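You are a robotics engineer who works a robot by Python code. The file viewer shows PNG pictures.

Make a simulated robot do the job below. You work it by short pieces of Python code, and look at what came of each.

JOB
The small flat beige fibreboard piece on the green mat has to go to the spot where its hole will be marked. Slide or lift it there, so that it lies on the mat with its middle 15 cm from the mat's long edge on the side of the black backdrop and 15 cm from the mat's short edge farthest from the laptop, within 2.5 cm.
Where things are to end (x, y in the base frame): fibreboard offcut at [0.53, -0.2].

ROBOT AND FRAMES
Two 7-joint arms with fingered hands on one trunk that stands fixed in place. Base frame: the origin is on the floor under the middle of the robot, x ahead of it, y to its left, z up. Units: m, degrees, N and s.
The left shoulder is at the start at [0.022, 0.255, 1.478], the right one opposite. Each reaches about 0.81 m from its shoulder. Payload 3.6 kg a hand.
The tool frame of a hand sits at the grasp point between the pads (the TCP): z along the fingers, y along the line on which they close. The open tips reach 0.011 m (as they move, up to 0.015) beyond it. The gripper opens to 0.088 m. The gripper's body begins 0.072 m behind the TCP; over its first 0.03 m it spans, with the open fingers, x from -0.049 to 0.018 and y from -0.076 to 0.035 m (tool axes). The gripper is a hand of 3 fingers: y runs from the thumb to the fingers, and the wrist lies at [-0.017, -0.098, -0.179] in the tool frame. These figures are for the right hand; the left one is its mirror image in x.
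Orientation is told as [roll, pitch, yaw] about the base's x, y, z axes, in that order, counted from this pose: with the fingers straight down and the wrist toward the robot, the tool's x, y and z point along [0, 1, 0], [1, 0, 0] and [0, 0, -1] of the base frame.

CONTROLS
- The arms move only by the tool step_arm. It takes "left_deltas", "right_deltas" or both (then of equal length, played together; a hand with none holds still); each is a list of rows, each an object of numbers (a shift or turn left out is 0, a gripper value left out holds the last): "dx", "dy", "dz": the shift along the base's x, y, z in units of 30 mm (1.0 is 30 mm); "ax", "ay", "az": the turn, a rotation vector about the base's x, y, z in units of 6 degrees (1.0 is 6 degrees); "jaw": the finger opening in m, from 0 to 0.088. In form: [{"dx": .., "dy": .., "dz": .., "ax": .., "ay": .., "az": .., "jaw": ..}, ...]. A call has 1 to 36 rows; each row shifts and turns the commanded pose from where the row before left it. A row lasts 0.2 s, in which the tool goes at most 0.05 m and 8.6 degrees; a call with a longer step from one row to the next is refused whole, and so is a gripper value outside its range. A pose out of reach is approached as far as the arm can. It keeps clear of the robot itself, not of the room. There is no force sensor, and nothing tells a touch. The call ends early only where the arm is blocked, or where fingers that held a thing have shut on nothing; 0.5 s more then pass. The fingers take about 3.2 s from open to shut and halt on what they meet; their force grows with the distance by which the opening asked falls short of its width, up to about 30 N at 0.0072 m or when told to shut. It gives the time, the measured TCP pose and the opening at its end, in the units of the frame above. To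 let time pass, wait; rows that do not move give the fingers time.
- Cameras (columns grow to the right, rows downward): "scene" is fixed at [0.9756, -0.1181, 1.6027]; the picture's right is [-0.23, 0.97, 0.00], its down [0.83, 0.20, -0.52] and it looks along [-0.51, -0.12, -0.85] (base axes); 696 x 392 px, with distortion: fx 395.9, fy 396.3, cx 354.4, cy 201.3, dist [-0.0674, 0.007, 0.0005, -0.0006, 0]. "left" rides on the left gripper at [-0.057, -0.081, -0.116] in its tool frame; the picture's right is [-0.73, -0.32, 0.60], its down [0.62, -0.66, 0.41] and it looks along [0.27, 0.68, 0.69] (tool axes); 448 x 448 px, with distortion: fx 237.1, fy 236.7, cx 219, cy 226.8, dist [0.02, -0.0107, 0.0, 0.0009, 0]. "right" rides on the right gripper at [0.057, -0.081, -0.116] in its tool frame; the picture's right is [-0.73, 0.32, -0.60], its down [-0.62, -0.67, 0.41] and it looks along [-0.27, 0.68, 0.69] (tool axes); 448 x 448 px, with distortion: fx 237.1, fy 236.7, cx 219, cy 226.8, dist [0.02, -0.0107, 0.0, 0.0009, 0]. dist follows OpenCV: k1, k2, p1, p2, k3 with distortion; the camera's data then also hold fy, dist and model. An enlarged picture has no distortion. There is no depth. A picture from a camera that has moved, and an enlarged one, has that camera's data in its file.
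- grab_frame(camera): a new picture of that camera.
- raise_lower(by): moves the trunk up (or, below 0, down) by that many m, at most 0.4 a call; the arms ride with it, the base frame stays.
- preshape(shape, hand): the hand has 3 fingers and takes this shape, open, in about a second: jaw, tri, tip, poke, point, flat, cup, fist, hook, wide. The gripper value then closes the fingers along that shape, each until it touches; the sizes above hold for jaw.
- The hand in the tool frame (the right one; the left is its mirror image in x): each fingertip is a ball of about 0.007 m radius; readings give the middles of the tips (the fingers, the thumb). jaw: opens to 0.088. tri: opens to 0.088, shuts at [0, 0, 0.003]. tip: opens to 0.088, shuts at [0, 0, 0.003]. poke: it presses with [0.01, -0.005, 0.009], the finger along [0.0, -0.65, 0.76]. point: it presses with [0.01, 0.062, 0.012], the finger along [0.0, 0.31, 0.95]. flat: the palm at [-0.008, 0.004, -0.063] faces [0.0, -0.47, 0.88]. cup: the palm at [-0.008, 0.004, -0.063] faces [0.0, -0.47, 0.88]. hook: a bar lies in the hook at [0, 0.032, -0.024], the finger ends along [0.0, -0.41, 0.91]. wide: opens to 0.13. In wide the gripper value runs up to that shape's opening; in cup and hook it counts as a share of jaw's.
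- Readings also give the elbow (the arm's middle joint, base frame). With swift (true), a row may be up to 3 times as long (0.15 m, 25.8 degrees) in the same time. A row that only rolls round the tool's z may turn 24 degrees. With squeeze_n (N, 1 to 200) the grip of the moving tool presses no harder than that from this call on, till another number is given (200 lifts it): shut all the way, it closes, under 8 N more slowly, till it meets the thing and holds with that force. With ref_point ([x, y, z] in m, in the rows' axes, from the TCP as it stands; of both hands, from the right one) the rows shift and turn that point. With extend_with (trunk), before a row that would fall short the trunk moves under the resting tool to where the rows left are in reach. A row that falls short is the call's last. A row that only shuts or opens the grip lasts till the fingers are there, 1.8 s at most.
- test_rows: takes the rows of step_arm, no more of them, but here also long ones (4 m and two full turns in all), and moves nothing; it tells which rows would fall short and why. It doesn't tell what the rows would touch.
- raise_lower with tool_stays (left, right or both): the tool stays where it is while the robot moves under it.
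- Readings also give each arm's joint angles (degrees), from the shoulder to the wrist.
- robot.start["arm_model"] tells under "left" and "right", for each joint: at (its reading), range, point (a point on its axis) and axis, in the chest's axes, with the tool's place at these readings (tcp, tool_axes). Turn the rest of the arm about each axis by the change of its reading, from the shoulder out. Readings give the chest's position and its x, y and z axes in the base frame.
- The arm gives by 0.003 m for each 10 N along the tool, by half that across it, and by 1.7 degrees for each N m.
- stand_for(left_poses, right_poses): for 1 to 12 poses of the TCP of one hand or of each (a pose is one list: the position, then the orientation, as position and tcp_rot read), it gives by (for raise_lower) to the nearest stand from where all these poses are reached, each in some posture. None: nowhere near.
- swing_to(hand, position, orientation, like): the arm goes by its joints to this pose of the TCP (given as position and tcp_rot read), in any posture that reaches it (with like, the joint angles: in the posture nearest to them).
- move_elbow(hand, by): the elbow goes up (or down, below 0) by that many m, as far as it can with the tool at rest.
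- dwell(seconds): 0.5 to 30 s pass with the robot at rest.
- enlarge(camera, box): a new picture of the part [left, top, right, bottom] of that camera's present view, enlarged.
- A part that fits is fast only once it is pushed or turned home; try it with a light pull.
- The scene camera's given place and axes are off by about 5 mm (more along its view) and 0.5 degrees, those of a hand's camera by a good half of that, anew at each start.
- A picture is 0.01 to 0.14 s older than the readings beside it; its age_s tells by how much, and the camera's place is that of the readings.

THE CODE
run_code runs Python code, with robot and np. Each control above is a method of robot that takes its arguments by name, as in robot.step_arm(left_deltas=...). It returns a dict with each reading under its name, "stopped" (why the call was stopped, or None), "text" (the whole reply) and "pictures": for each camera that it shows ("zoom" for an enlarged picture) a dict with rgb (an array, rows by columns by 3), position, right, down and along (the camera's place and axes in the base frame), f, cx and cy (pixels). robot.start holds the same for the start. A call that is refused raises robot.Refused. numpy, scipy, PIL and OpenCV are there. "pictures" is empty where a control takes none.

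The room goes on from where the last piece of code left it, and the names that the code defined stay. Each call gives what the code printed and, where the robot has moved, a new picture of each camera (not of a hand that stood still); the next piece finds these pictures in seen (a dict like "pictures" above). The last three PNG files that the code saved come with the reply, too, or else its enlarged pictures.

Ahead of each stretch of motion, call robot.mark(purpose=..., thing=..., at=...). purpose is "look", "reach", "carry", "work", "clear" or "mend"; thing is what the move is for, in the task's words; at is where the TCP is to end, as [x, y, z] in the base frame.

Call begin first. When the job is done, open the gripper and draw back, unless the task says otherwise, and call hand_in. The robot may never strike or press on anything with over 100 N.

Request:
begin()

```text
The code runs in /workdir/runs/start0.
time_s: 0.0
left_position: [0.4874, 0.0517, 1.108]
left_tcp_rot: [0.1, 0.0, 0.0]
left_gripper_width: 0.0878
left_shape: jaw
left_fingertips: [[-0.0094, 0.0507, 0.0028], [0.0096, 0.0506, 0.0034], [-0.0003, -0.0506, 0.0009]]
left_joint angles: [38.7, 14.0, -57.8, 94.0, 8.7, -83.0, 57.4]
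left_elbow: [0.2266, 0.305, 1.2452]
right_position: [0.3891, -0.4291, 0.9957]
right_tcp_rot: [0.2, 0.0, 0.0]
right_gripper_width: 0.088
right_shape: jaw
right_fingertips: [[0.01, 0.0504, 0.0034], [-0.0097, 0.0502, 0.0025], [-0.0001, -0.051, 0.0005]]
right_joint angles: [0.6, 61.6, -33.5, 96.1, 28.6, -32.6, 41.1]
right_elbow: [0.0486, -0.5195, 1.315]
trunk travel left (down, up): [-0.619, 0.138]
chest position: [0.0049, -0.0014, 1.4765]
chest axes: [[1.0, -0.0004, -0.0063], [0.0004, 1.0, 0.0011], [0.0063, -0.0011, 1.0]]
at 0 s; pictures: scene, right, left
```

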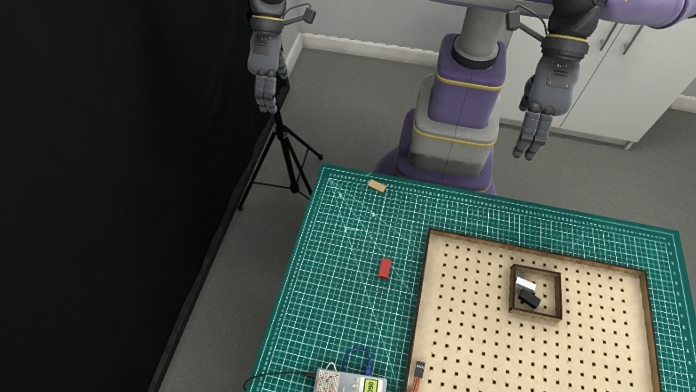

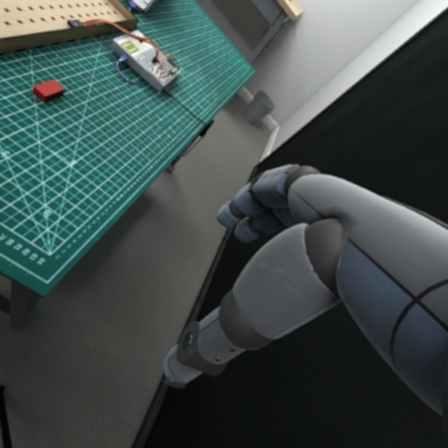

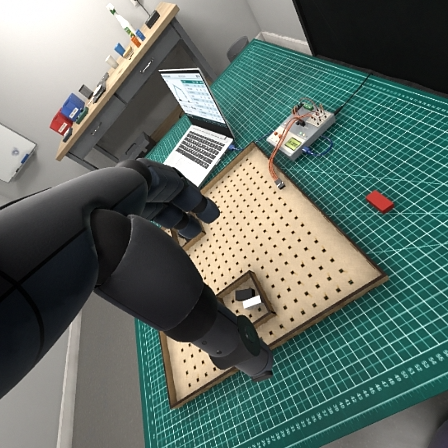

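```python
from PIL import Image
import cv2
S=robot.start
for k,v in S.items():
    if k not in('pictures','arm_model','text'): print(k,v)
for c,p in S['pictures'].items():
    print(c,{k:v for k,v in p.items() if k!='rgb'})
z1=robot.enlarge(camera='scene',box=[345,165,410,205])
z2=robot.enlarge(camera='scene',box=[290,150,450,300])
for z in (z1,z2):
    print({k:(v if k!='rgb' else v.shape) for k,v in z['pictures']['zoom'].items()})
print(S['arm_model']['right'])
```

```text
stopped None
time_s 0.0
left_position [0.4874, 0.0517, 1.108]
left_tcp_rot [0.1, 0.0, 0.0]
left_gripper_width 0.0878
left_shape jaw
left_fingertips [[-0.0094, 0.0507, 0.0028], [0.0096, 0.0506, 0.0034], [-0.0003, -0.0506, 0.0009]]
left_joint angles [38.7, 14.0, -57.8, 94.0, 8.7, -83.0, 57.4]
left_elbow [0.2266, 0.305, 1.2452]
right_position [0.3891, -0.4291, 0.9957]
right_tcp_rot [0.2, 0.0, 0.0]
right_gripper_width 0.088
right_shape jaw
right_fingertips [[0.01, 0.0504, 0.0034], [-0.0097, 0.0502, 0.0025], [-0.0001, -0.051, 0.0005]]
right_joint angles [0.6, 61.6, -33.5, 96.1, 28.6, -32.6, 41.1]
right_elbow [0.0486, -0.5195, 1.315]
trunk travel left (down, up) [-0.619, 0.138]
chest position [0.0049, -0.0014, 1.4765]
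chest axes [[1.0, -0.0004, -0.0063], [0.0004, 1.0, 0.0011], [0.0063, -0.0011, 1.0]]
scene {'position': array([ 0.9756, -0.1181,  1.6027]), 'right': array([-0.2333,  0.9724,  0.    ]), 'down': array([ 0.8307,  0.1993, -0.5197]), 'along': array([-0.5054, -0.1212, -0.8543]), 'f': 395.9, 'cx': 354.4, 'cy': 201.3, 'fy': 396.3, 'dist': array([-0.0674,  0.007 ,  0.0005, -0.0006,  0.    ]), 'model': 'radial', 'age_s': 0.087}
right {'position': array([ 0.3086, -0.372 ,  1.1113]), 'right': array([ 0.3184, -0.7359,  0.5976]), 'down': array([-0.666 , -0.6222, -0.4114]), 'along': array([ 0.6746, -0.267 , -0.6882]), 'f': 237.1, 'cx': 219.0, 'cy': 226.8, 'fy': 236.7, 'dist': array([ 0.02  , -0.0107,  0.    ,  0.0009,  0.    ]), 'model': 'radial', 'age_s': 0.036}
left {'position': array([ 0.407, -0.006,  1.224]), 'right': array([-0.319 , -0.7341, -0.5995]), 'down': array([-0.6656,  0.6238, -0.4097]), 'along': array([ 0.6747,  0.2684, -0.6876]), 'f': 237.1, 'cx': 219.0, 'cy': 226.8, 'fy': 236.7, 'dist': array([ 0.02  , -0.0107,  0.    ,  0.0009,  0.    ]), 'model': 'radial', 'age_s': 0.027}
{'position': array([ 0.9756, -0.1181,  1.6027]), 'right': array([-0.2333,  0.9724,  0.    ]), 'down': array([ 0.8307,  0.1993, -0.5197]), 'along': array([-0.5054, -0.1212, -0.8543]), 'f': 3850.9, 'cx': 122.3, 'cy': 353.8, 'age_s': 0.087, 'rgb': (390, 696, 3)}
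{'position': array([ 0.9756, -0.1181,  1.6027]), 'right': array([-0.2333,  0.9724,  0.    ]), 'down': array([ 0.8307,  0.1993, -0.5197]), 'along': array([-0.5054, -0.1212, -0.8543]), 'f': 1021.9, 'cx': 307.0, 'cy': 133.0, 'age_s': 0.087, 'rgb': (390, 696, 3)}
{'at': [0.59, 61.6, -33.52, 96.06, 28.59, -32.62, 41.11], 'range': [[-66.0, 170.0], [-23.0, 147.0], [-147.0, 147.0], [2.0, 144.0], [-164.0, 164.0], [-115.0, 115.0], [-172.0, 172.0]], 'point': [[0.017, -0.185, 0.001], [0.017, -0.253, 0.0011], [0.0175, -0.3354, -0.0433], [0.0433, -0.52, -0.1609], [0.123, -0.5121, -0.2151], [0.2864, -0.4429, -0.2979], [0.3198, -0.4429, -0.3416]], 'axis': [[0.0, -1.0, 0.0011], [-0.9999, 0.0, -0.0124], [0.0059, -0.8801, -0.4747], [0.543, -0.3958, 0.7406], [0.8344, 0.3536, -0.4229], [0.522, -0.7532, 0.4003], [0.6074, -0.0012, -0.7944]], 'slides': [False, False, False, False, False, False, False], 'tcp': [0.3855, -0.4264, -0.4762], 'tool_axes': [[0.0004, 1.0, -0.0012], [1.0, -0.0004, 0.007], [0.007, -0.0012, -1.0]]}
at 0 s; pictures: 002_zoom.png, 003_zoom.png
```

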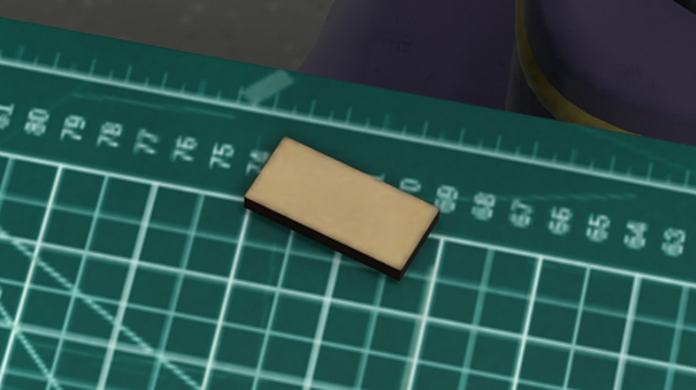

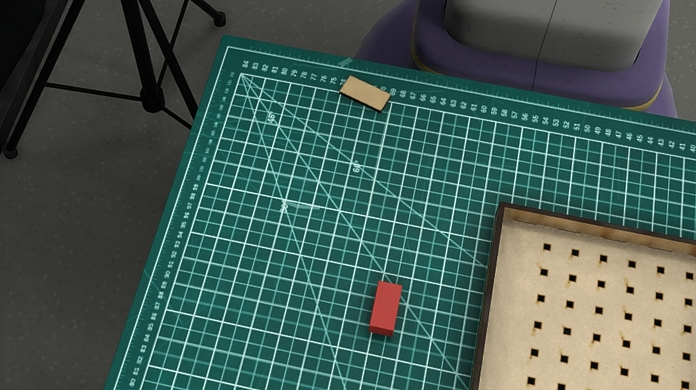

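```python
def ray(p,u,v):
    fy=p.get('fy',p['f'])
    if 'dist' in p and p['dist'] is not None:
        K=np.array([[p['f'],0,p['cx']],[0,fy,p['cy']],[0,0,1.]])
        x,y=cv2.undistortPoints(np.array([[[u,v]]],float),K,np.array(p['dist']))[0,0]
    else:
        x=(u-p['cx'])/p['f']; y=(v-p['cy'])/fy
    d=x*np.array(p['right'])+y*np.array(p['down'])+np.array(p['along'])
    return np.array(p['position']),d/np.linalg.norm(d)
def onz(p,u,v,z):
    o,d=ray(p,u,v); return o+d*(z-o[2])/d[2]
def tri(rs):
    A=np.zeros((3,3));b=np.zeros(3)
    for o,d in rs:
        M=np.eye(3)-np.outer(d,d);A+=M;b+=M@o
    x=np.linalg.solve(A,b)
    return x,[float(np.linalg.norm(np.cross(x-o,d))) for o,d in rs]
def proj(p,X):
    X=np.array(X)-p['position']; c=np.array([X@p['right'],X@p['down'],X@p['along']])
    fy=p.get('fy',p['f'])
    K=np.array([[p['f'],0,p['cx']],[0,fy,p['cy']],[0,0,1.]])
    return cv2.projectPoints(c[None],np.zeros(3),np.zeros(3),K,np.array(p.get('dist',np.zeros(5))))[0][0,0]
Z1=z1['pictures']['zoom'];Z2=z2['pictures']['zoom']
ZR=robot.enlarge(camera='right',box=[0,190,120,310])['pictures']['zoom']
ZR2=robot.enlarge(camera='right',box=[0,50,120,170])['pictures']['zoom']
ZL=robot.enlarge(camera='left',box=[328,175,448,295])['pictures']['zoom']
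print(ZR['rgb'].shape)
```

```text
(448, 448, 3)
at 0 s; pictures: 004_zoom.png, 005_zoom.png, 006_zoom.png
```

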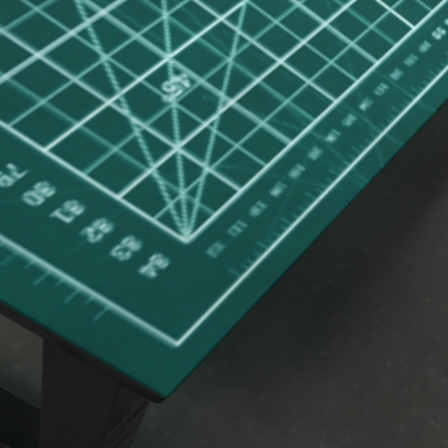

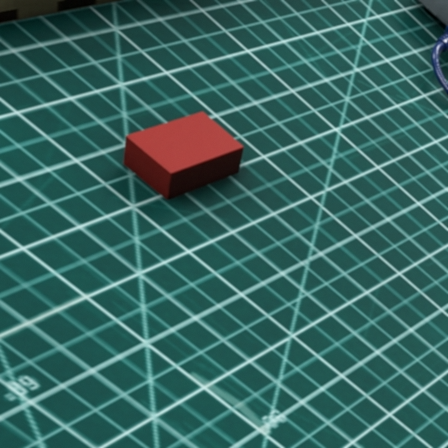

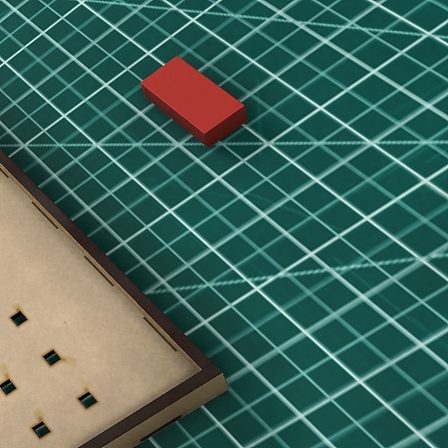

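```python
Z3=robot.enlarge(camera='scene',box=[310,155,390,200])['pictures']['zoom']
Z4=robot.enlarge(camera='scene',box=[345,245,425,290])['pictures']['zoom']
```

```text
at 0 s; pictures: 007_zoom.png, 008_zoom.png
```

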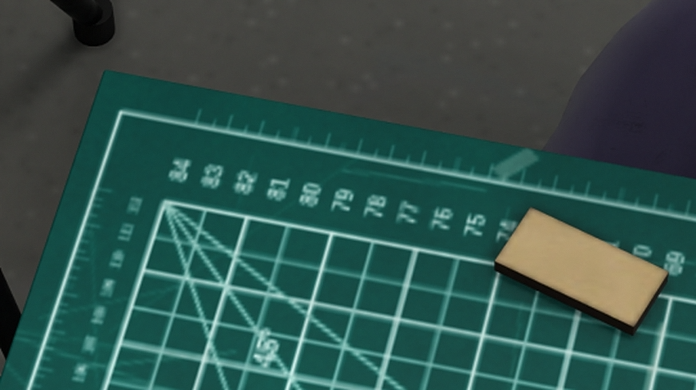

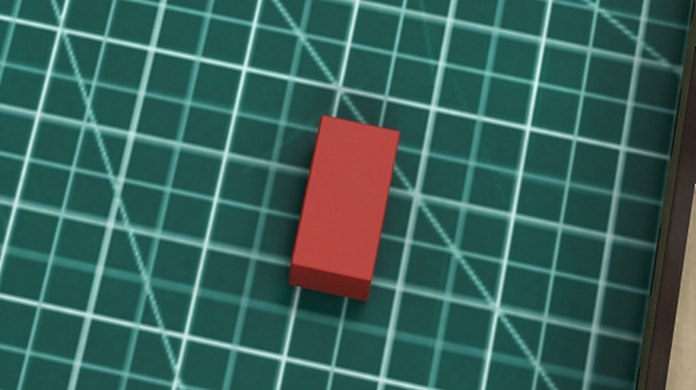

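```python
print('grid corner',tri([ray(Z3,165.5,202),ray(ZR,187,241)]))
print('frame corner',tri([ray(Z3,121.5,111),ray(ZR,178,344)]))
print('mat corner',tri([ray(Z3,105,70),ray(ZR,164,399)]))
# red top corners: scene (322,116) x-,y- ; (399,131) x-,y+ ; (371,279) x+,y+ ; (291,263) x+,y-
sc=[(322,116),(399,131),(371,279),(291,263)]
rr=[(169,174),(126,135),(203,112),(243,146)]
ll=[(246,107),(207,136),(141,84),(179,57)]
for a,b,c in zip(sc,rr,ll):
    print(tri([ray(Z4,*a),ray(ZR2,*b),ray(ZL,*c)]),tri([ray(ZR2,*b),ray(ZL,*c)]))
for z in (0.82,0.83,0.84,0.85,0.86):
    print(z,'grid',np.linalg.norm(onz(Z3,165.5,202,z)-onz(Z3,668,298,z)),onz(Z3,105,70,z),onz(ZR,164,399,z), np.linalg.norm(onz(ZR,187,241,z)-onz(ZR,44,151,z)))
```

```text
grid corner (array([ 0.42243388, -0.31755374,  0.75709938]), [0.0011742054542888062, 0.0011742054542887522])
frame corner (array([ 0.39371112, -0.33915274,  0.75801562]), [0.0013184039443557285, 0.0013184039443556866])
mat corner (array([ 0.37872231, -0.34816534,  0.75656022]), [0.0018889654636189345, 0.0018889654636187905])
(array([ 0.61617671, -0.14099913,  0.77129115]), [0.001227818535412171, 0.001932207426380669, 0.002475487371003976]) (array([ 0.61573683, -0.1417705 ,  0.77186529]), [0.0021018653151372263, 0.002101865315137304])
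(array([ 0.61598734, -0.12062925,  0.77203676]), [0.0013638323195009777, 0.0010989967755242946, 0.0017921226621726869]) (array([ 0.61554303, -0.12150961,  0.77261407]), [0.0012599267284673808, 0.0012599267284672956])
(array([ 0.65787908, -0.12033528,  0.77164165]), [0.0016946908408854917, 0.0016705352607673985, 0.002350742609482479]) (array([ 0.65794593, -0.121288  ,  0.77159019]), [0.0018302015026529183, 0.0018302015026529527])
(array([ 0.65789389, -0.14090568,  0.7716094 ]), [0.0014529098290394459, 0.0016414618346357233, 0.002372687608901326]) (array([ 0.65705425, -0.14182789,  0.77256724]), [0.001829825780011428, 0.0018298257800113851])
0.82 grid 0.14163472232264873 [ 0.42409698 -0.33254841  0.82      ] [ 0.36562452 -0.35098029  0.82      ] 0.041554612656864595
0.83 grid 0.13982515643121327 [ 0.43114315 -0.32980856  0.83      ] [ 0.36366693 -0.35170187  0.83      ] 0.040128089736958535
0.84 grid 0.13801559053977788 [ 0.43818931 -0.3270687   0.84      ] [ 0.36170934 -0.35242346  0.84      ] 0.038701566817052425
0.85 grid 0.13620602464834247 [ 0.44523547 -0.32432885  0.85      ] [ 0.35975175 -0.35314504  0.85      ] 0.037275043897146316
0.86 grid 0.13439645875690706 [ 0.45228163 -0.32158899  0.86      ] [ 0.35779417 -0.35386662  0.86      ] 0.03584852097724021
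at 0 s; pictures: none, as the robot has not moved
```

```python
zm=0.757
for t in (0.003,0.004,0.005,0.006):
    P=np.array([onz(Z1,u,v,zm+t) for u,v in [(286.5,136.5),(439.5,211),(401,272),(244.5,197.5)]])
    print(t,P.round(4).tolist(),P.mean(0).round(4))
print('bottom',onz(Z1,245,207,zm),onz(Z1,401,281,zm))
print([np.linalg.norm(P[i]-P[(i+1)%4]) for i in range(4)])
e=P[1]-P[0]+P[2]-P[3]; print(np.degrees(np.arctan2(e[1],e[0])))
e=P[3]-P[0]+P[2]-P[1]; print(np.degrees(np.arctan2(e[1],e[0])))
print('edge',onz(Z1,0,17,zm),onz(Z1,696,146,zm))
Image.fromarray(Z1['rgb'][110:310,220:470]).resize((1000,800),Image.BICUBIC).save('c.png')
```

```text
0.003 [[0.4013, -0.211, 0.76], [0.4151, -0.167, 0.76], [0.436, -0.1731, 0.76], [0.4229, -0.2177, 0.76]] [ 0.4188 -0.1922  0.76  ]
0.004 [[0.402, -0.2109, 0.761], [0.4157, -0.167, 0.761], [0.4367, -0.1731, 0.761], [0.4235, -0.2175, 0.761]] [ 0.4195 -0.1921  0.761 ]
0.005 [[0.4027, -0.2108, 0.762], [0.4164, -0.1669, 0.762], [0.4373, -0.173, 0.762], [0.4242, -0.2174, 0.762]] [ 0.4201 -0.192   0.762 ]
0.006 [[0.4033, -0.2107, 0.763], [0.4171, -0.1669, 0.763], [0.4379, -0.1729, 0.763], [0.4248, -0.2173, 0.763]] [ 0.4208 -0.1919  0.763 ]
bottom [ 0.42378392 -0.21722838  0.757     ] [ 0.43683109 -0.17277167  0.757     ]
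[np.float64(0.045942418954977526), np.float64(0.021740259658029726), np.float64(0.046274909891682155), np.float64(0.02246824376157386)]
73.06645544981691
-16.63115393190593
edge [ 0.37895635 -0.29533648  0.757     ] [ 0.37685165 -0.1048843   0.757     ]
at 0 s; pictures: c.png
```

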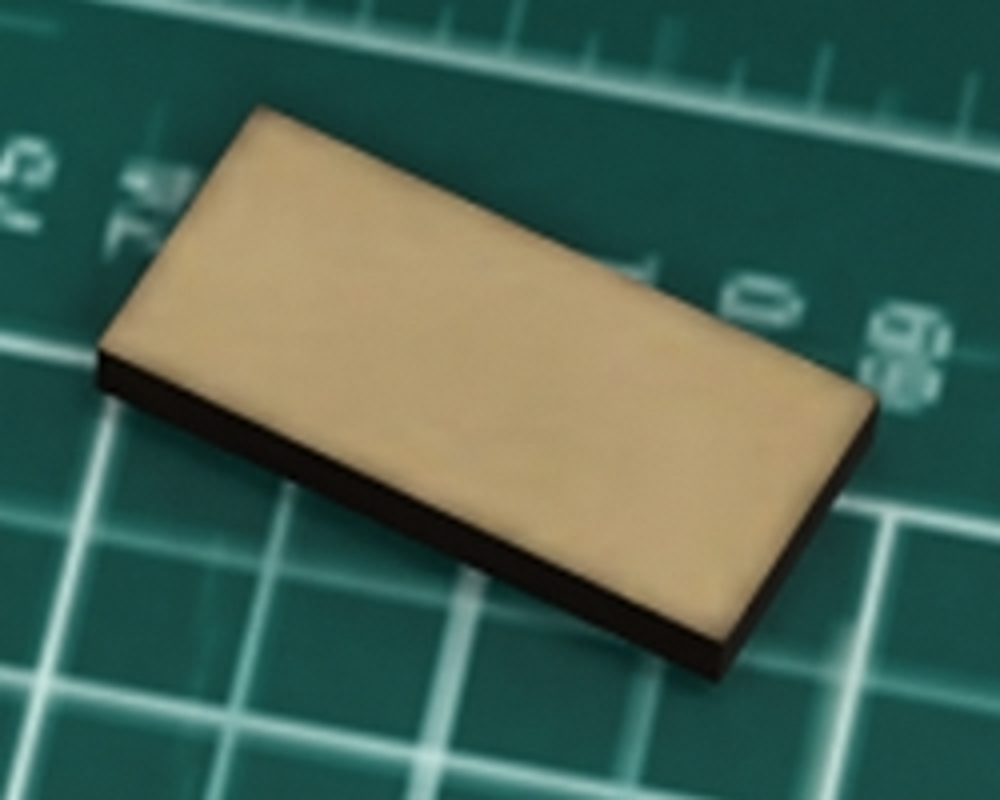

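```python
poses=[[0.42,-0.192,0.82,0,0,-17],[0.42,-0.192,0.768,0,0,-17],[0.53,-0.2,0.768,0,0,-17],[0.53,-0.2,0.85,0,0,-17]]
r=robot.stand_for(right_poses=poses); print(r['text'])
sc=S['pictures']['scene']
for uv in [(322,157),(240,209),(150,390),(230,205),(300,45)]:
    print(uv,onz(sc,*uv,0).round(3))
print('tray corner',onz(sc,430,229,0.78), onz(sc,408,385,0.78))
robot.enlarge(camera='scene',box=[150,0,450,220]);
```

```text
by: -0.3
(322, 157) [-0.191 -0.567  0.   ]
(240, 209) [ 0.194 -0.859  0.   ]
(150, 390) [ 1.015 -0.9    0.   ]
(230, 205) [ 0.185 -0.914  0.   ]
(300, 45) [-1.018 -0.951  0.   ]
tray corner [ 0.52129231 -0.04510678  0.78      ] [ 0.86592806 -0.03838535  0.78      ]
at 0 s; pictures: scene, 010_zoom.png
```

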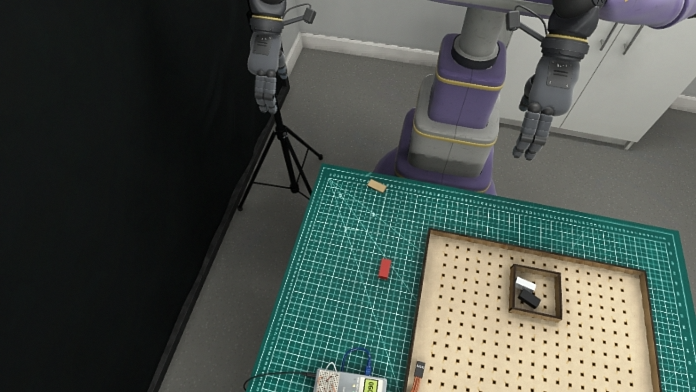

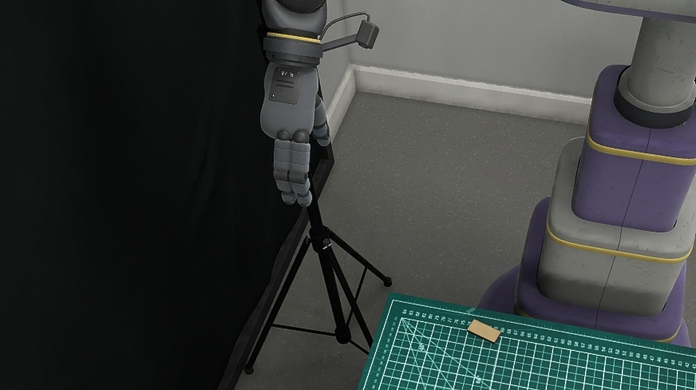

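```python
from scipy.spatial.transform import Rotation as Rot
def row(d,rv=(0,0,0),jaw=None):
    r={'dx':d[0]/0.03,'dy':d[1]/0.03,'dz':d[2]/0.03,'ax':rv[0]/6,'ay':rv[1]/6,'az':rv[2]/6}
    r={k:float(v) for k,v in r.items()}
    if jaw is not None: r['jaw']=float(jaw)
    return r
p0=np.array(S['right_position'])
rows=[row(np.array([0.42,-0.192,0.82])-p0,(0,0,-17)),row((0,0,-0.05)),row((0.11,-0.008,0))]
print(robot.test_rows(right_deltas=rows)['text'])
for p in poses: print(p,robot.stand_for(right_poses=[p])['text'])
for yaw in (0,20): print(yaw,robot.stand_for(right_poses=[[0.53,-0.2,0.77,0,0,yaw]])['text'])
M=S['arm_model']['right'];pt=np.array(M['point'])
print([np.linalg.norm(pt[i+1]-pt[i]).round(3) for i in range(6)],np.linalg.norm(pt[3]-pt[1]),np.linalg.norm(pt[5]-pt[3]),np.array(M['tcp'])-pt[5])
```

```text
right hand would fall short: row 2, 3 (row 2: the arm is stretched; short by 0.013 m and 0.0 degrees; the last pose is in reach with the trunk moved by -0.15 m; with extend_with the robot looks for a place from which the rows are in reach)
right fingertips at the last pose, as now bent (base frame): [[0.581, -0.204, 0.769], [0.575, -0.223, 0.769], [0.48, -0.183, 0.771]]
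[0.42, -0.192, 0.82, 0, 0, -17] by: -0.1
[0.42, -0.192, 0.768, 0, 0, -17] by: -0.2
[0.53, -0.2, 0.768, 0, 0, -17] by: -0.3
[0.53, -0.2, 0.85, 0, 0, -17] by: -0.2
0 by: -0.3
20 by: -0.3
[np.float64(0.068), np.float64(0.094), np.float64(0.22), np.float64(0.097), np.float64(0.196), np.float64(0.055)] 0.3134081843219797 0.2895013298760474 [ 0.0991  0.0165 -0.1783]
at 0 s; pictures: scene
```

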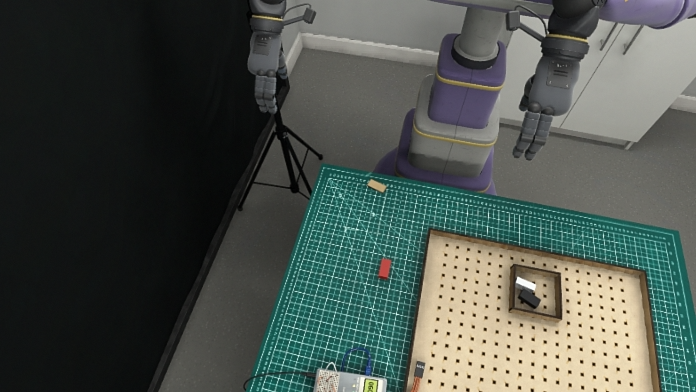

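```python
robot.mark(purpose='reach',thing='fibreboard offcut',at=[0.42,-0.192,0.80])
r=robot.raise_lower(by=-0.16)
print(r['text'])
p0=np.array(r['right_position'])
rows=[row(np.array([0.42,-0.192,0.80])-p0,(0,0,-17)),row((0,0,-0.03)),row((0.11,-0.008,0)),row((-0.03,-0.03,0.12))]
print(robot.test_rows(right_deltas=rows)['text'])
```

```text
time_s: 2.5
left_position: [0.4879, 0.0528, 0.948]
left_tcp_rot: [0.1, 0.0, 0.0]
left_gripper_width: 0.0878
left_shape: jaw
left_fingertips: [[-0.0094, 0.0507, 0.0028], [0.0096, 0.0506, 0.0034], [-0.0003, -0.0506, 0.0009]]
left_joint angles: [25.9, 2.8, -38.7, 97.1, -6.1, -85.1, 38.8]
left_elbow: [0.1829, 0.2509, 1.0375]
right_position: [0.3885, -0.4297, 0.8354]
right_tcp_rot: [0.2, 0.0, 0.0]
right_gripper_width: 0.088
right_shape: jaw
right_fingertips: [[0.01, 0.0504, 0.0034], [-0.0097, 0.0502, 0.0025], [-0.0001, -0.051, 0.0005]]
right_joint angles: [-6.0, 57.9, -22.2, 98.4, 29.9, -35.1, 34.0]
right_elbow: [0.0366, -0.5142, 1.1427]
trunk travel left (down, up): [-0.459, 0.298]
chest position: [0.017, -0.001, 1.3162]
chest axes: [[0.9993, 0.0001, -0.0386], [0.0, 1.0, 0.0011], [0.0386, -0.0011, 0.9993]]
every row is in reach
right fingertips at the last pose, as now bent (base frame): [[0.551, -0.233, 0.889], [0.545, -0.252, 0.889], [0.451, -0.213, 0.891]]
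at 3 s; pictures: scene, right, left
```

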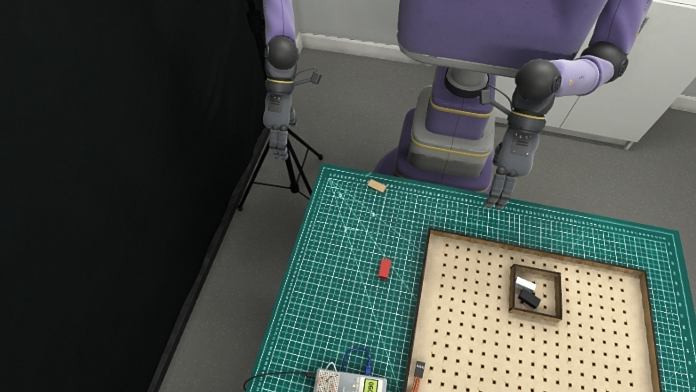

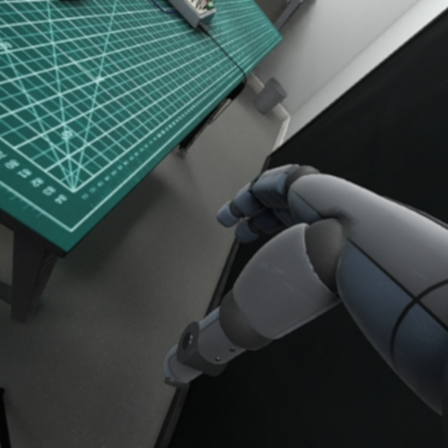

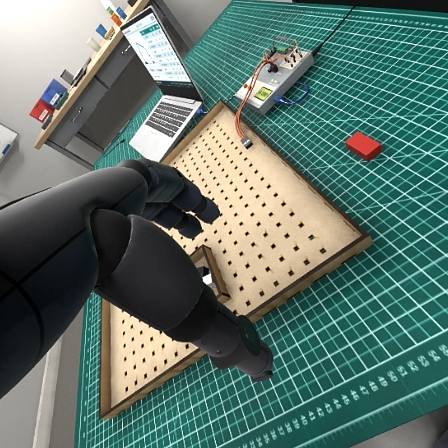

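```python
V1=dict(seen)
ZRb=robot.enlarge(camera='right',box=[0,140,130,270])['pictures']['zoom']
def smooth(n):
    t=np.linspace(0,1,n+1); s=t*t*(3-2*t); return s
def line(d,n,rv=(0,0,0),j0=None,j1=None):
    s=smooth(n); out=[]
    for i in range(n):
        ds=s[i+1]-s[i]
        out.append(row(np.array(d)*ds,np.array(rv)*ds,None if j1 is None else j0+(j1-j0)*(i+1)/n))
    return out
tgt=np.array([0.4197,-0.192,0.795])
robot.mark(purpose='reach',thing='fibreboard offcut',at=tgt.tolist())
r=robot.step_arm(right_deltas=line(tgt-p0,10,(0,0,-17),0.088,0.042))
def show(r):
    for k in ('stopped','time_s','right_position','right_tcp_rot','right_gripper_width','right_fingertips','right_joint angles'): print(k,r[k])
show(r)
```

```text
stopped None
time_s 5.7
right_position [0.4193, -0.1898, 0.7975]
right_tcp_rot [-0.1, 0.1, -17.2]
right_gripper_width 0.0416
right_fingertips [[0.0103, 0.0281, 0.004], [-0.0097, 0.0278, 0.0037], [0.0, -0.0293, 0.0029]]
right_joint angles [3.9, 14.4, -30.7, 94.9, -16.3, -65.5, 54.8]
at 6 s; pictures: scene, right, 023_zoom.png
```

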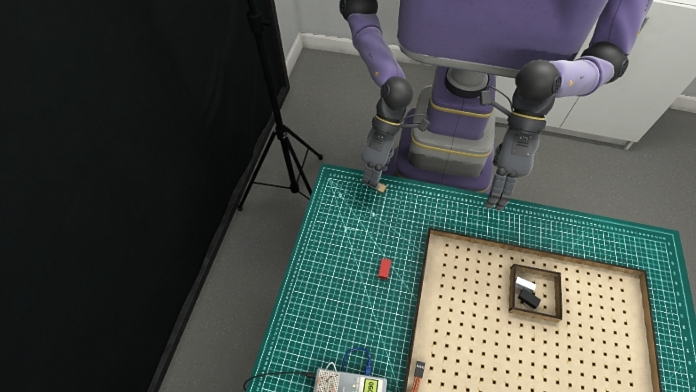

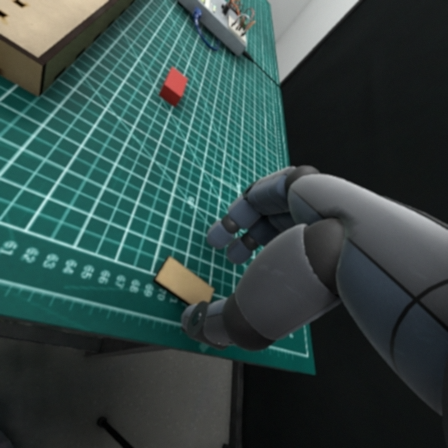

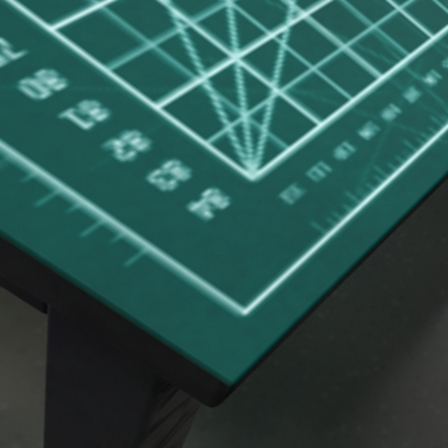

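```python
V2=dict(seen); r2=r
ZRc=robot.enlarge(camera='right',box=[140,205,280,345])['pictures']['zoom']
ZRd=robot.enlarge(camera='right',box=[240,300,330,390])['pictures']['zoom']
ZSc=robot.enlarge(camera='scene',box=[335,155,415,200])['pictures']['zoom']
R0=np.array([[0,1,0],[1,0,0],[0,0,-1.]]).T
def toolR(r): return Rot.from_euler('xyz',r['right_tcp_rot'],degrees=True).as_matrix()@R0
def tips(r): return np.array(r['right_position'])+np.array(r['right_fingertips'])@toolR(r).T
print(tips(r))
print(ZRc['position'],V2['right']['position'])
P=np.array([onz(Z1,u,v,zm+0.0043) for u,v in [(285.5,136),(440,210.5),(401,271),(244.5,196.5)]])
def overlay(Z,name,pts,balls,k=2):
    im=cv2.resize(Z['rgb'],None,fx=k,fy=k,interpolation=cv2.INTER_CUBIC)
    im=(255*(im/255.)**0.7).astype(np.uint8)
    for X in pts:
        u=(proj(Z,X)+.5)*k-.5; cv2.circle(im,(int(u[0]),int(u[1])),3,(255,0,0),-1)
    for X in balls:
        u=(proj(Z,X)+.5)*k-.5; rad=Z['f']*0.007/((X-Z['position'])@Z['along'])*k
        cv2.circle(im,(int(u[0]),int(u[1])),int(rad),(255,255,0),1)
    Image.fromarray(im).save(name)
overlay(ZRc,'a.png',P,tips(r)); overlay(ZRd,'b.png',[],[]); overlay(ZSc,'c.png',P,tips(r))
```

```text
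[[ 0.44918031 -0.18827463  0.79343299]
 [ 0.44298028 -0.20729113  0.79376842]
 [ 0.39130405 -0.18113911  0.79465115]]
[ 0.3594 -0.1115  0.9156] [ 0.3594 -0.1115  0.9156]
at 6 s; pictures: a.png, b.png, c.png
```

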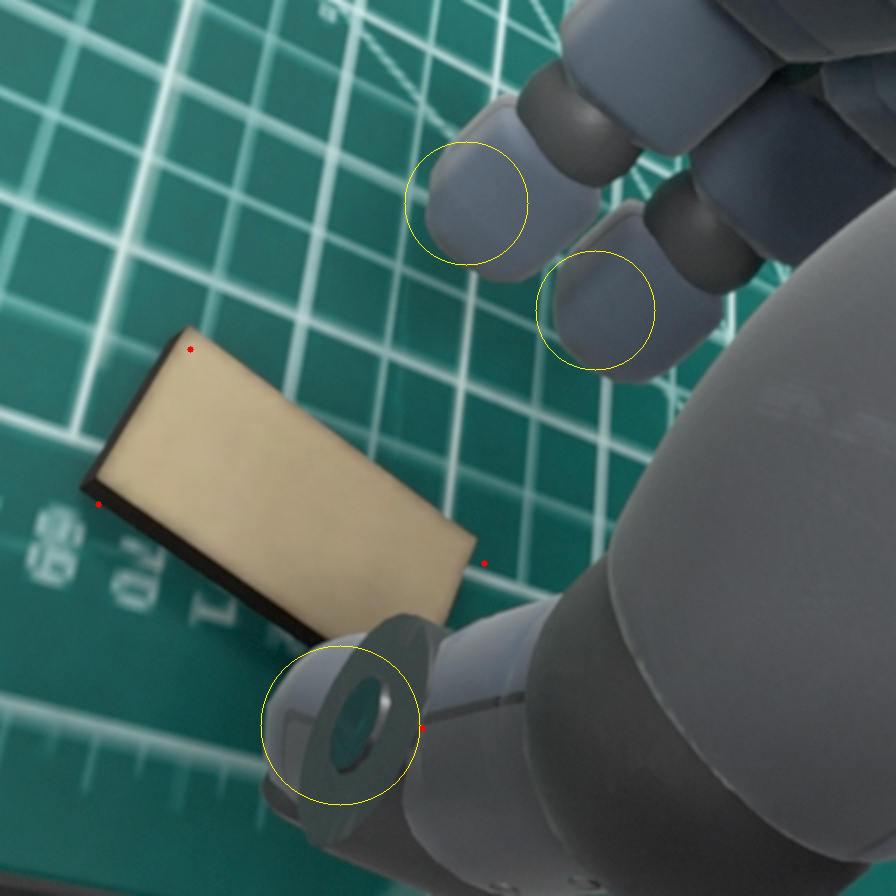

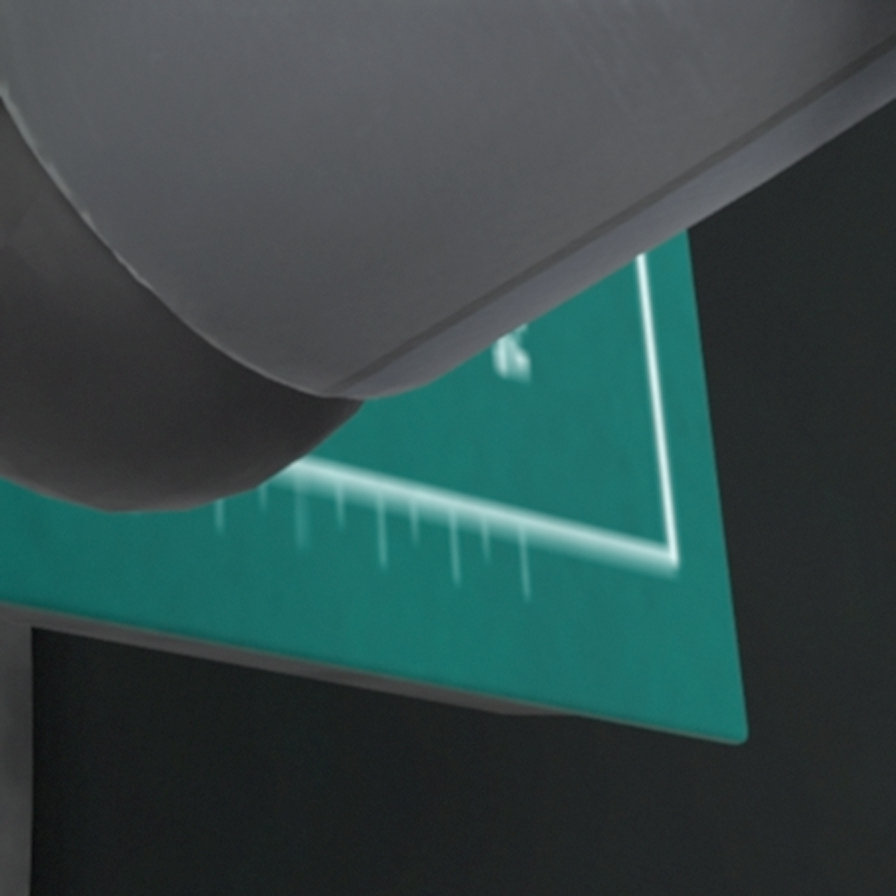

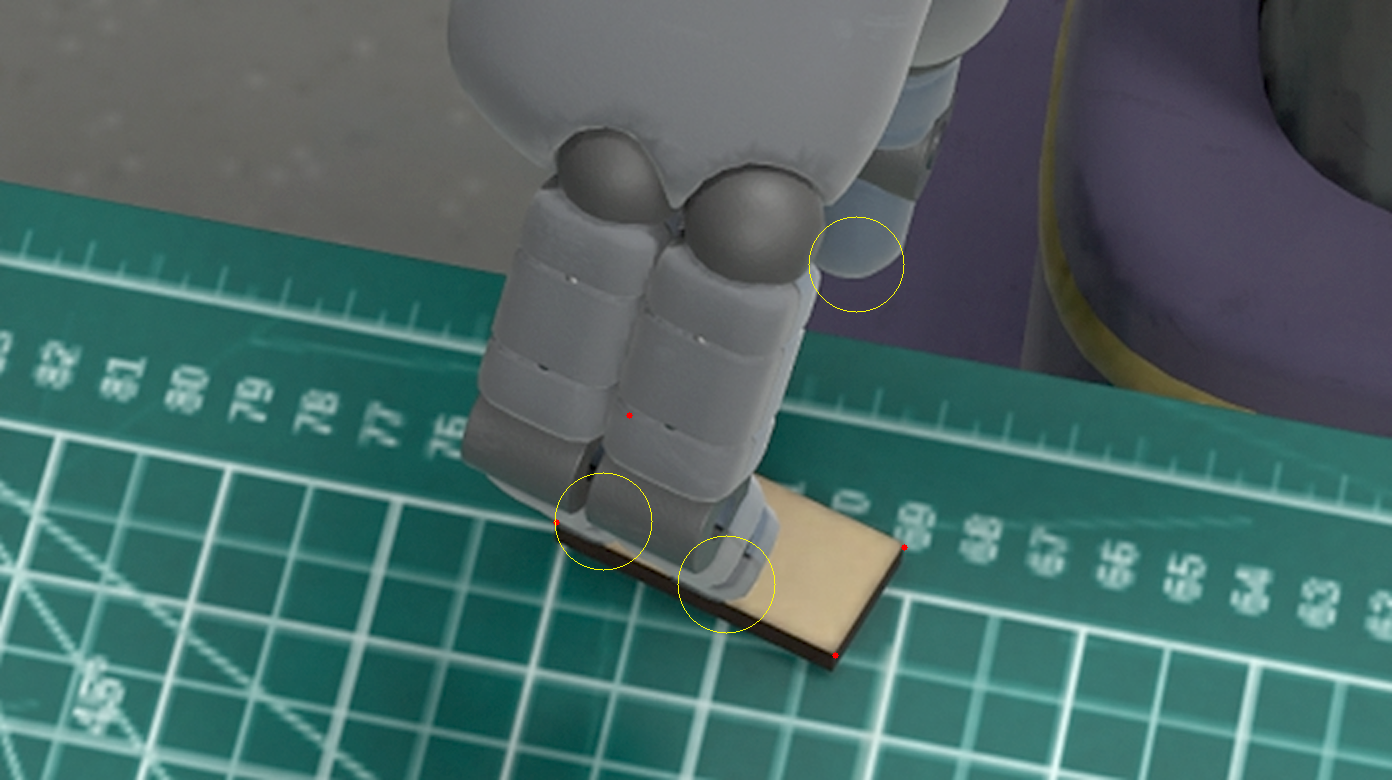

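```python
ZRe=robot.enlarge(camera='right',box=[135,48,215,128])['pictures']['zoom']
ZLb=robot.enlarge(camera='left',box=[325,105,405,185])['pictures']['zoom']
ZLc=robot.enlarge(camera='left',box=[150,170,370,390])['pictures']['zoom']
Rl=Rot.from_euler('xyz',r['left_tcp_rot'],degrees=True).as_matrix()@R0
tl=np.array(r['left_position'])+np.array(r['left_fingertips'])@Rl.T
overlay(ZRe,'a.png',[],[]); overlay(ZLb,'b.png',[],[]); overlay(ZLc,'c.png',[],tl)
```

```text
at 6 s; pictures: a.png, b.png, c.png
```

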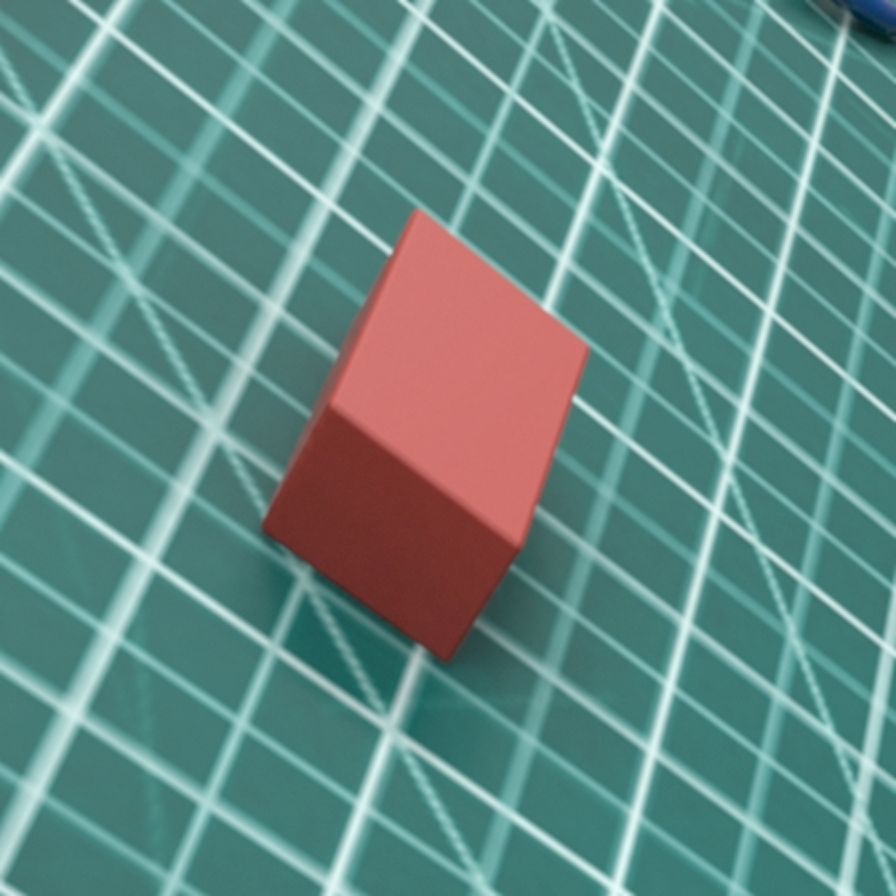

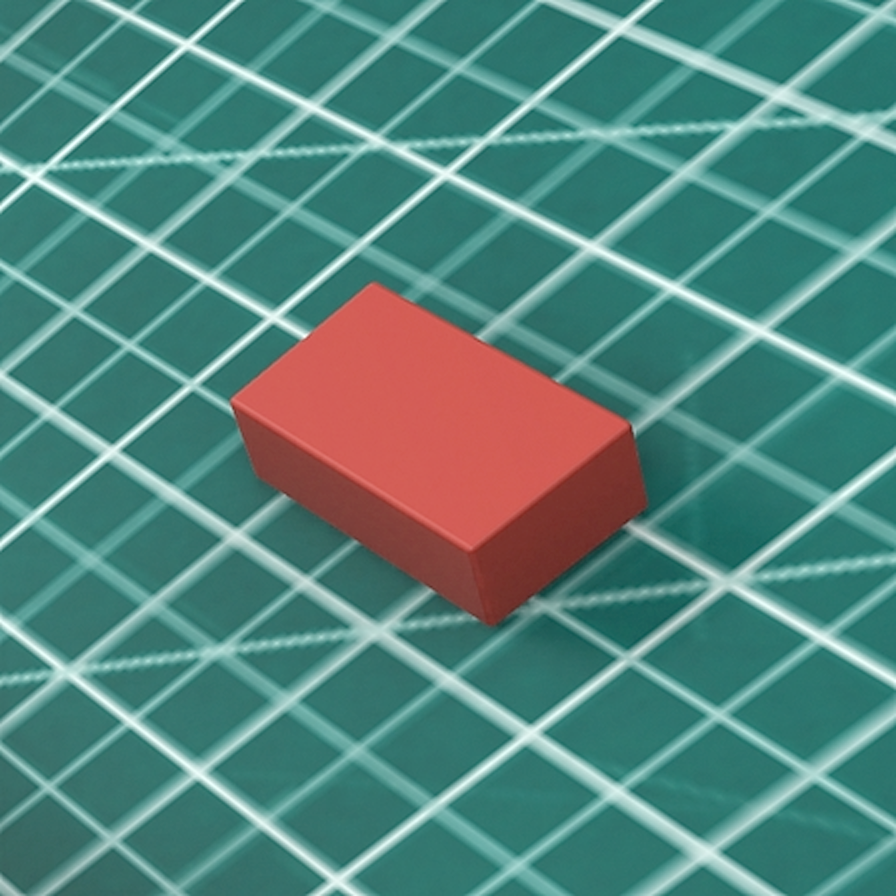

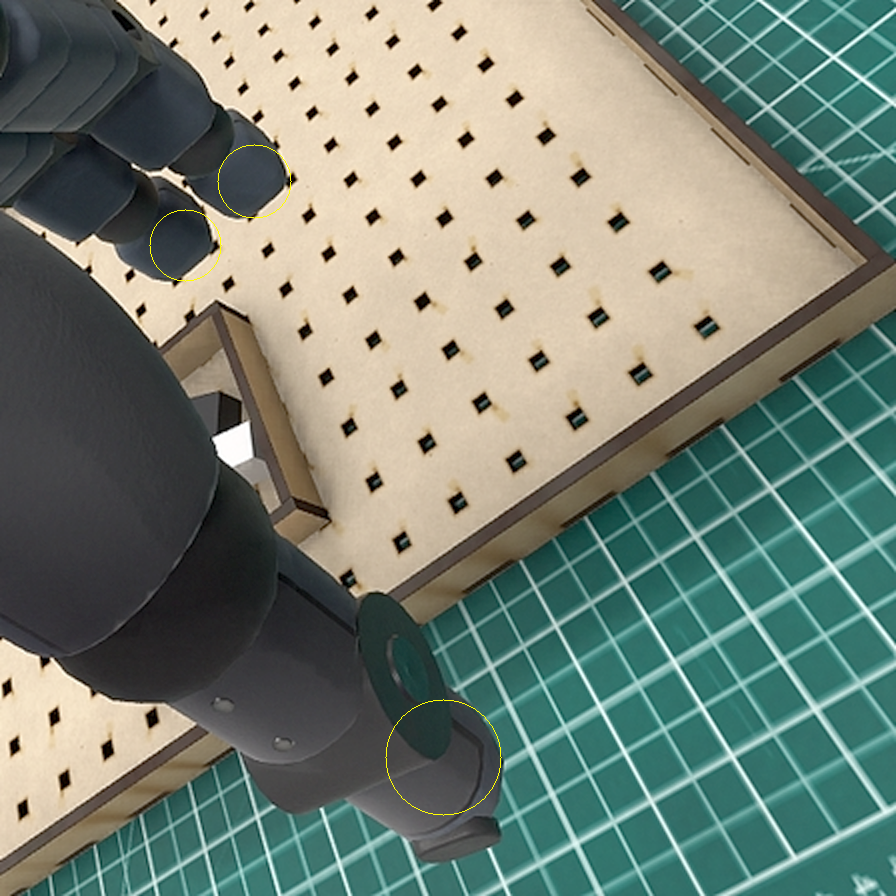

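```python
from scipy.optimize import least_squares
h=lambda u,v:((u+.5)/2-.5,(v+.5)/2-.5)
obs=[ # name, level, cam, picture, uv
('gc','m','s',Z3,(165.5,202)),('gc','m','r',ZR,(187,241)),('gc','m','r',ZRb,(254,178)),
('fc','m','s',Z3,(121.5,111)),('fc','m','r',ZR,(178,344)),('fc','m','r',ZRb,(245,312)),('fc','m','r',ZRd,h(675,561)),
('g69','m','s',ZSc,h(907,595)),('g69','m','r',ZRc,h(76,438)),
('x1','m','s',Z4,(340,89)),('x1','m','r',ZRe,h(391,724)),('x1','m','l',ZLb,h(730,581)),('x1','m','r',ZR2,(133,207)),('x1','m','l',ZL,(270,143)),
('r0','r','s',Z4,(322,116)),('r1','r','s',Z4,(399,131)),('r2','r','s',Z4,(371,279)),('r3','r','s',Z4,(291,263)),
('r0','r','r',ZR2,(169,174)),('r1','r','r',ZR2,(126,135)),('r2','r','r',ZR2,(203,112)),('r3','r','r',ZR2,(243,146)),
('r0','r','l',ZL,(246,107)),('r1','r','l',ZL,(207,136)),('r2','r','l',ZL,(141,84)),('r3','r','l',ZL,(179,57)),
('r0','r','r',ZRe,h(522,547)),('r1','r','r',ZRe,h(331,403)),('r2','r','r',ZRe,h(416,207)),('r3','r','r',ZRe,h(590,346)),
('r0','r','l',ZLb,h(632,425)),('r1','r','l',ZLb,h(473,551)),('r2','r','l',ZLb,h(231,402)),('r3','r','l',ZLb,h(374,281)),
('p1','p','s',Z1,(440,210.5)),('p2','p','s',Z1,(401,271)),('p3','p','s',Z1,(244.5,196.5)),('p0','p','s',Z1,(285.5,136)),
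('p1','p','r',ZRc,h(96,477)),('p2','p','r',ZRc,h(190,325)),('p3','p','r',ZRc,h(478,539)),
]
names=sorted({o[0] for o in obs}); lev={o[0]:o[1] for o in obs}
def corr(p,c):
    A=np.array([p['right'],p['down'],p['along']]).T
    B=A@Rot.from_rotvec(c[3:]).as_matrix()
    q=dict(p); q['position']=np.array(p['position'])+A@c[:3]; q['right'],q['down'],q['along']=B.T
    return q
ci={'s':0,'r':6,'l':12}; li={'m':18,'r':19,'p':20}
x0=np.zeros(21+2*len(names)); x0[18:21]=[0.757,0.7715,0.7613]
for i,n in enumerate(names):
    o=[o for o in obs if o[0]==n][0]; x0[21+2*i:23+2*i]=onz(o[3],*o[4],x0[li[o[1]]])[:2]
def pt3(x,n):
    i=names.index(n); return np.r_[x[21+2*i:23+2*i],x[li[lev[n]]]]
def res(x):
    out=[]
    for n,l,c,p,uv in obs:
        q=corr(p,x[ci[c]:ci[c]+6]); X=pt3(x,n); d=(X-q['position'])@q['along']
        out+=list((proj(q,X)-uv)*d/q['f']/0.0005)
    out+=list(x[0:3]/np.array([0.004,0.004,0.007]))+list(x[3:6]/np.radians(0.4))
    for k in (6,12): out+=list(x[k:k+3]/0.002)+list(x[k+3:k+6]/np.radians(0.25))
    return np.array(out)
sol=least_squares(res,x0,x_scale=0.001); x=sol.x
sd=np.sqrt(np.diag(np.linalg.inv(sol.jac.T@sol.jac)))
print('rms',np.sqrt(np.mean(sol.fun**2)),'levels',x[18:21],sd[18:21])
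for c,k in ci.items(): print(c,(x[k:k+3]*1000).round(1),np.degrees(x[k+3:k+6]).round(2))
PP=np.array([pt3(x,'p%d'%i) for i in range(4)]); print(PP.round(4),PP.mean(0))
CS,CR=x[0:6],x[6:12]
print('mat corner',onz(corr(Z3,CS),105,70,x[18]))
overlay(corr(ZRc,CR),'a.png',PP,tips(r)); overlay(corr(ZSc,CS),'c.png',PP,tips(r))
```

```text
rms 0.7280746865741284 levels [0.75991124 0.77558137 0.76433309] [0.00151169 0.00151236 0.00159042]
s [-1.6 -0.1  5.4] [-0.22  0.09  0.36]
r [ 0.3 -3.   0.7] [0.48 0.53 0.02]
l [ 2.2 -1.3 -0.2] [ 0.35 -0.71  0.31]
[[ 0.4093 -0.2097  0.7643]
 [ 0.4228 -0.1659  0.7643]
 [ 0.4436 -0.1723  0.7643]
 [ 0.4304 -0.2161  0.7643]] [ 0.4265083  -0.1910299   0.76433309]
mat corner [ 0.38614278 -0.34659967  0.75991124]
at 6 s; pictures: a.png, c.png
```

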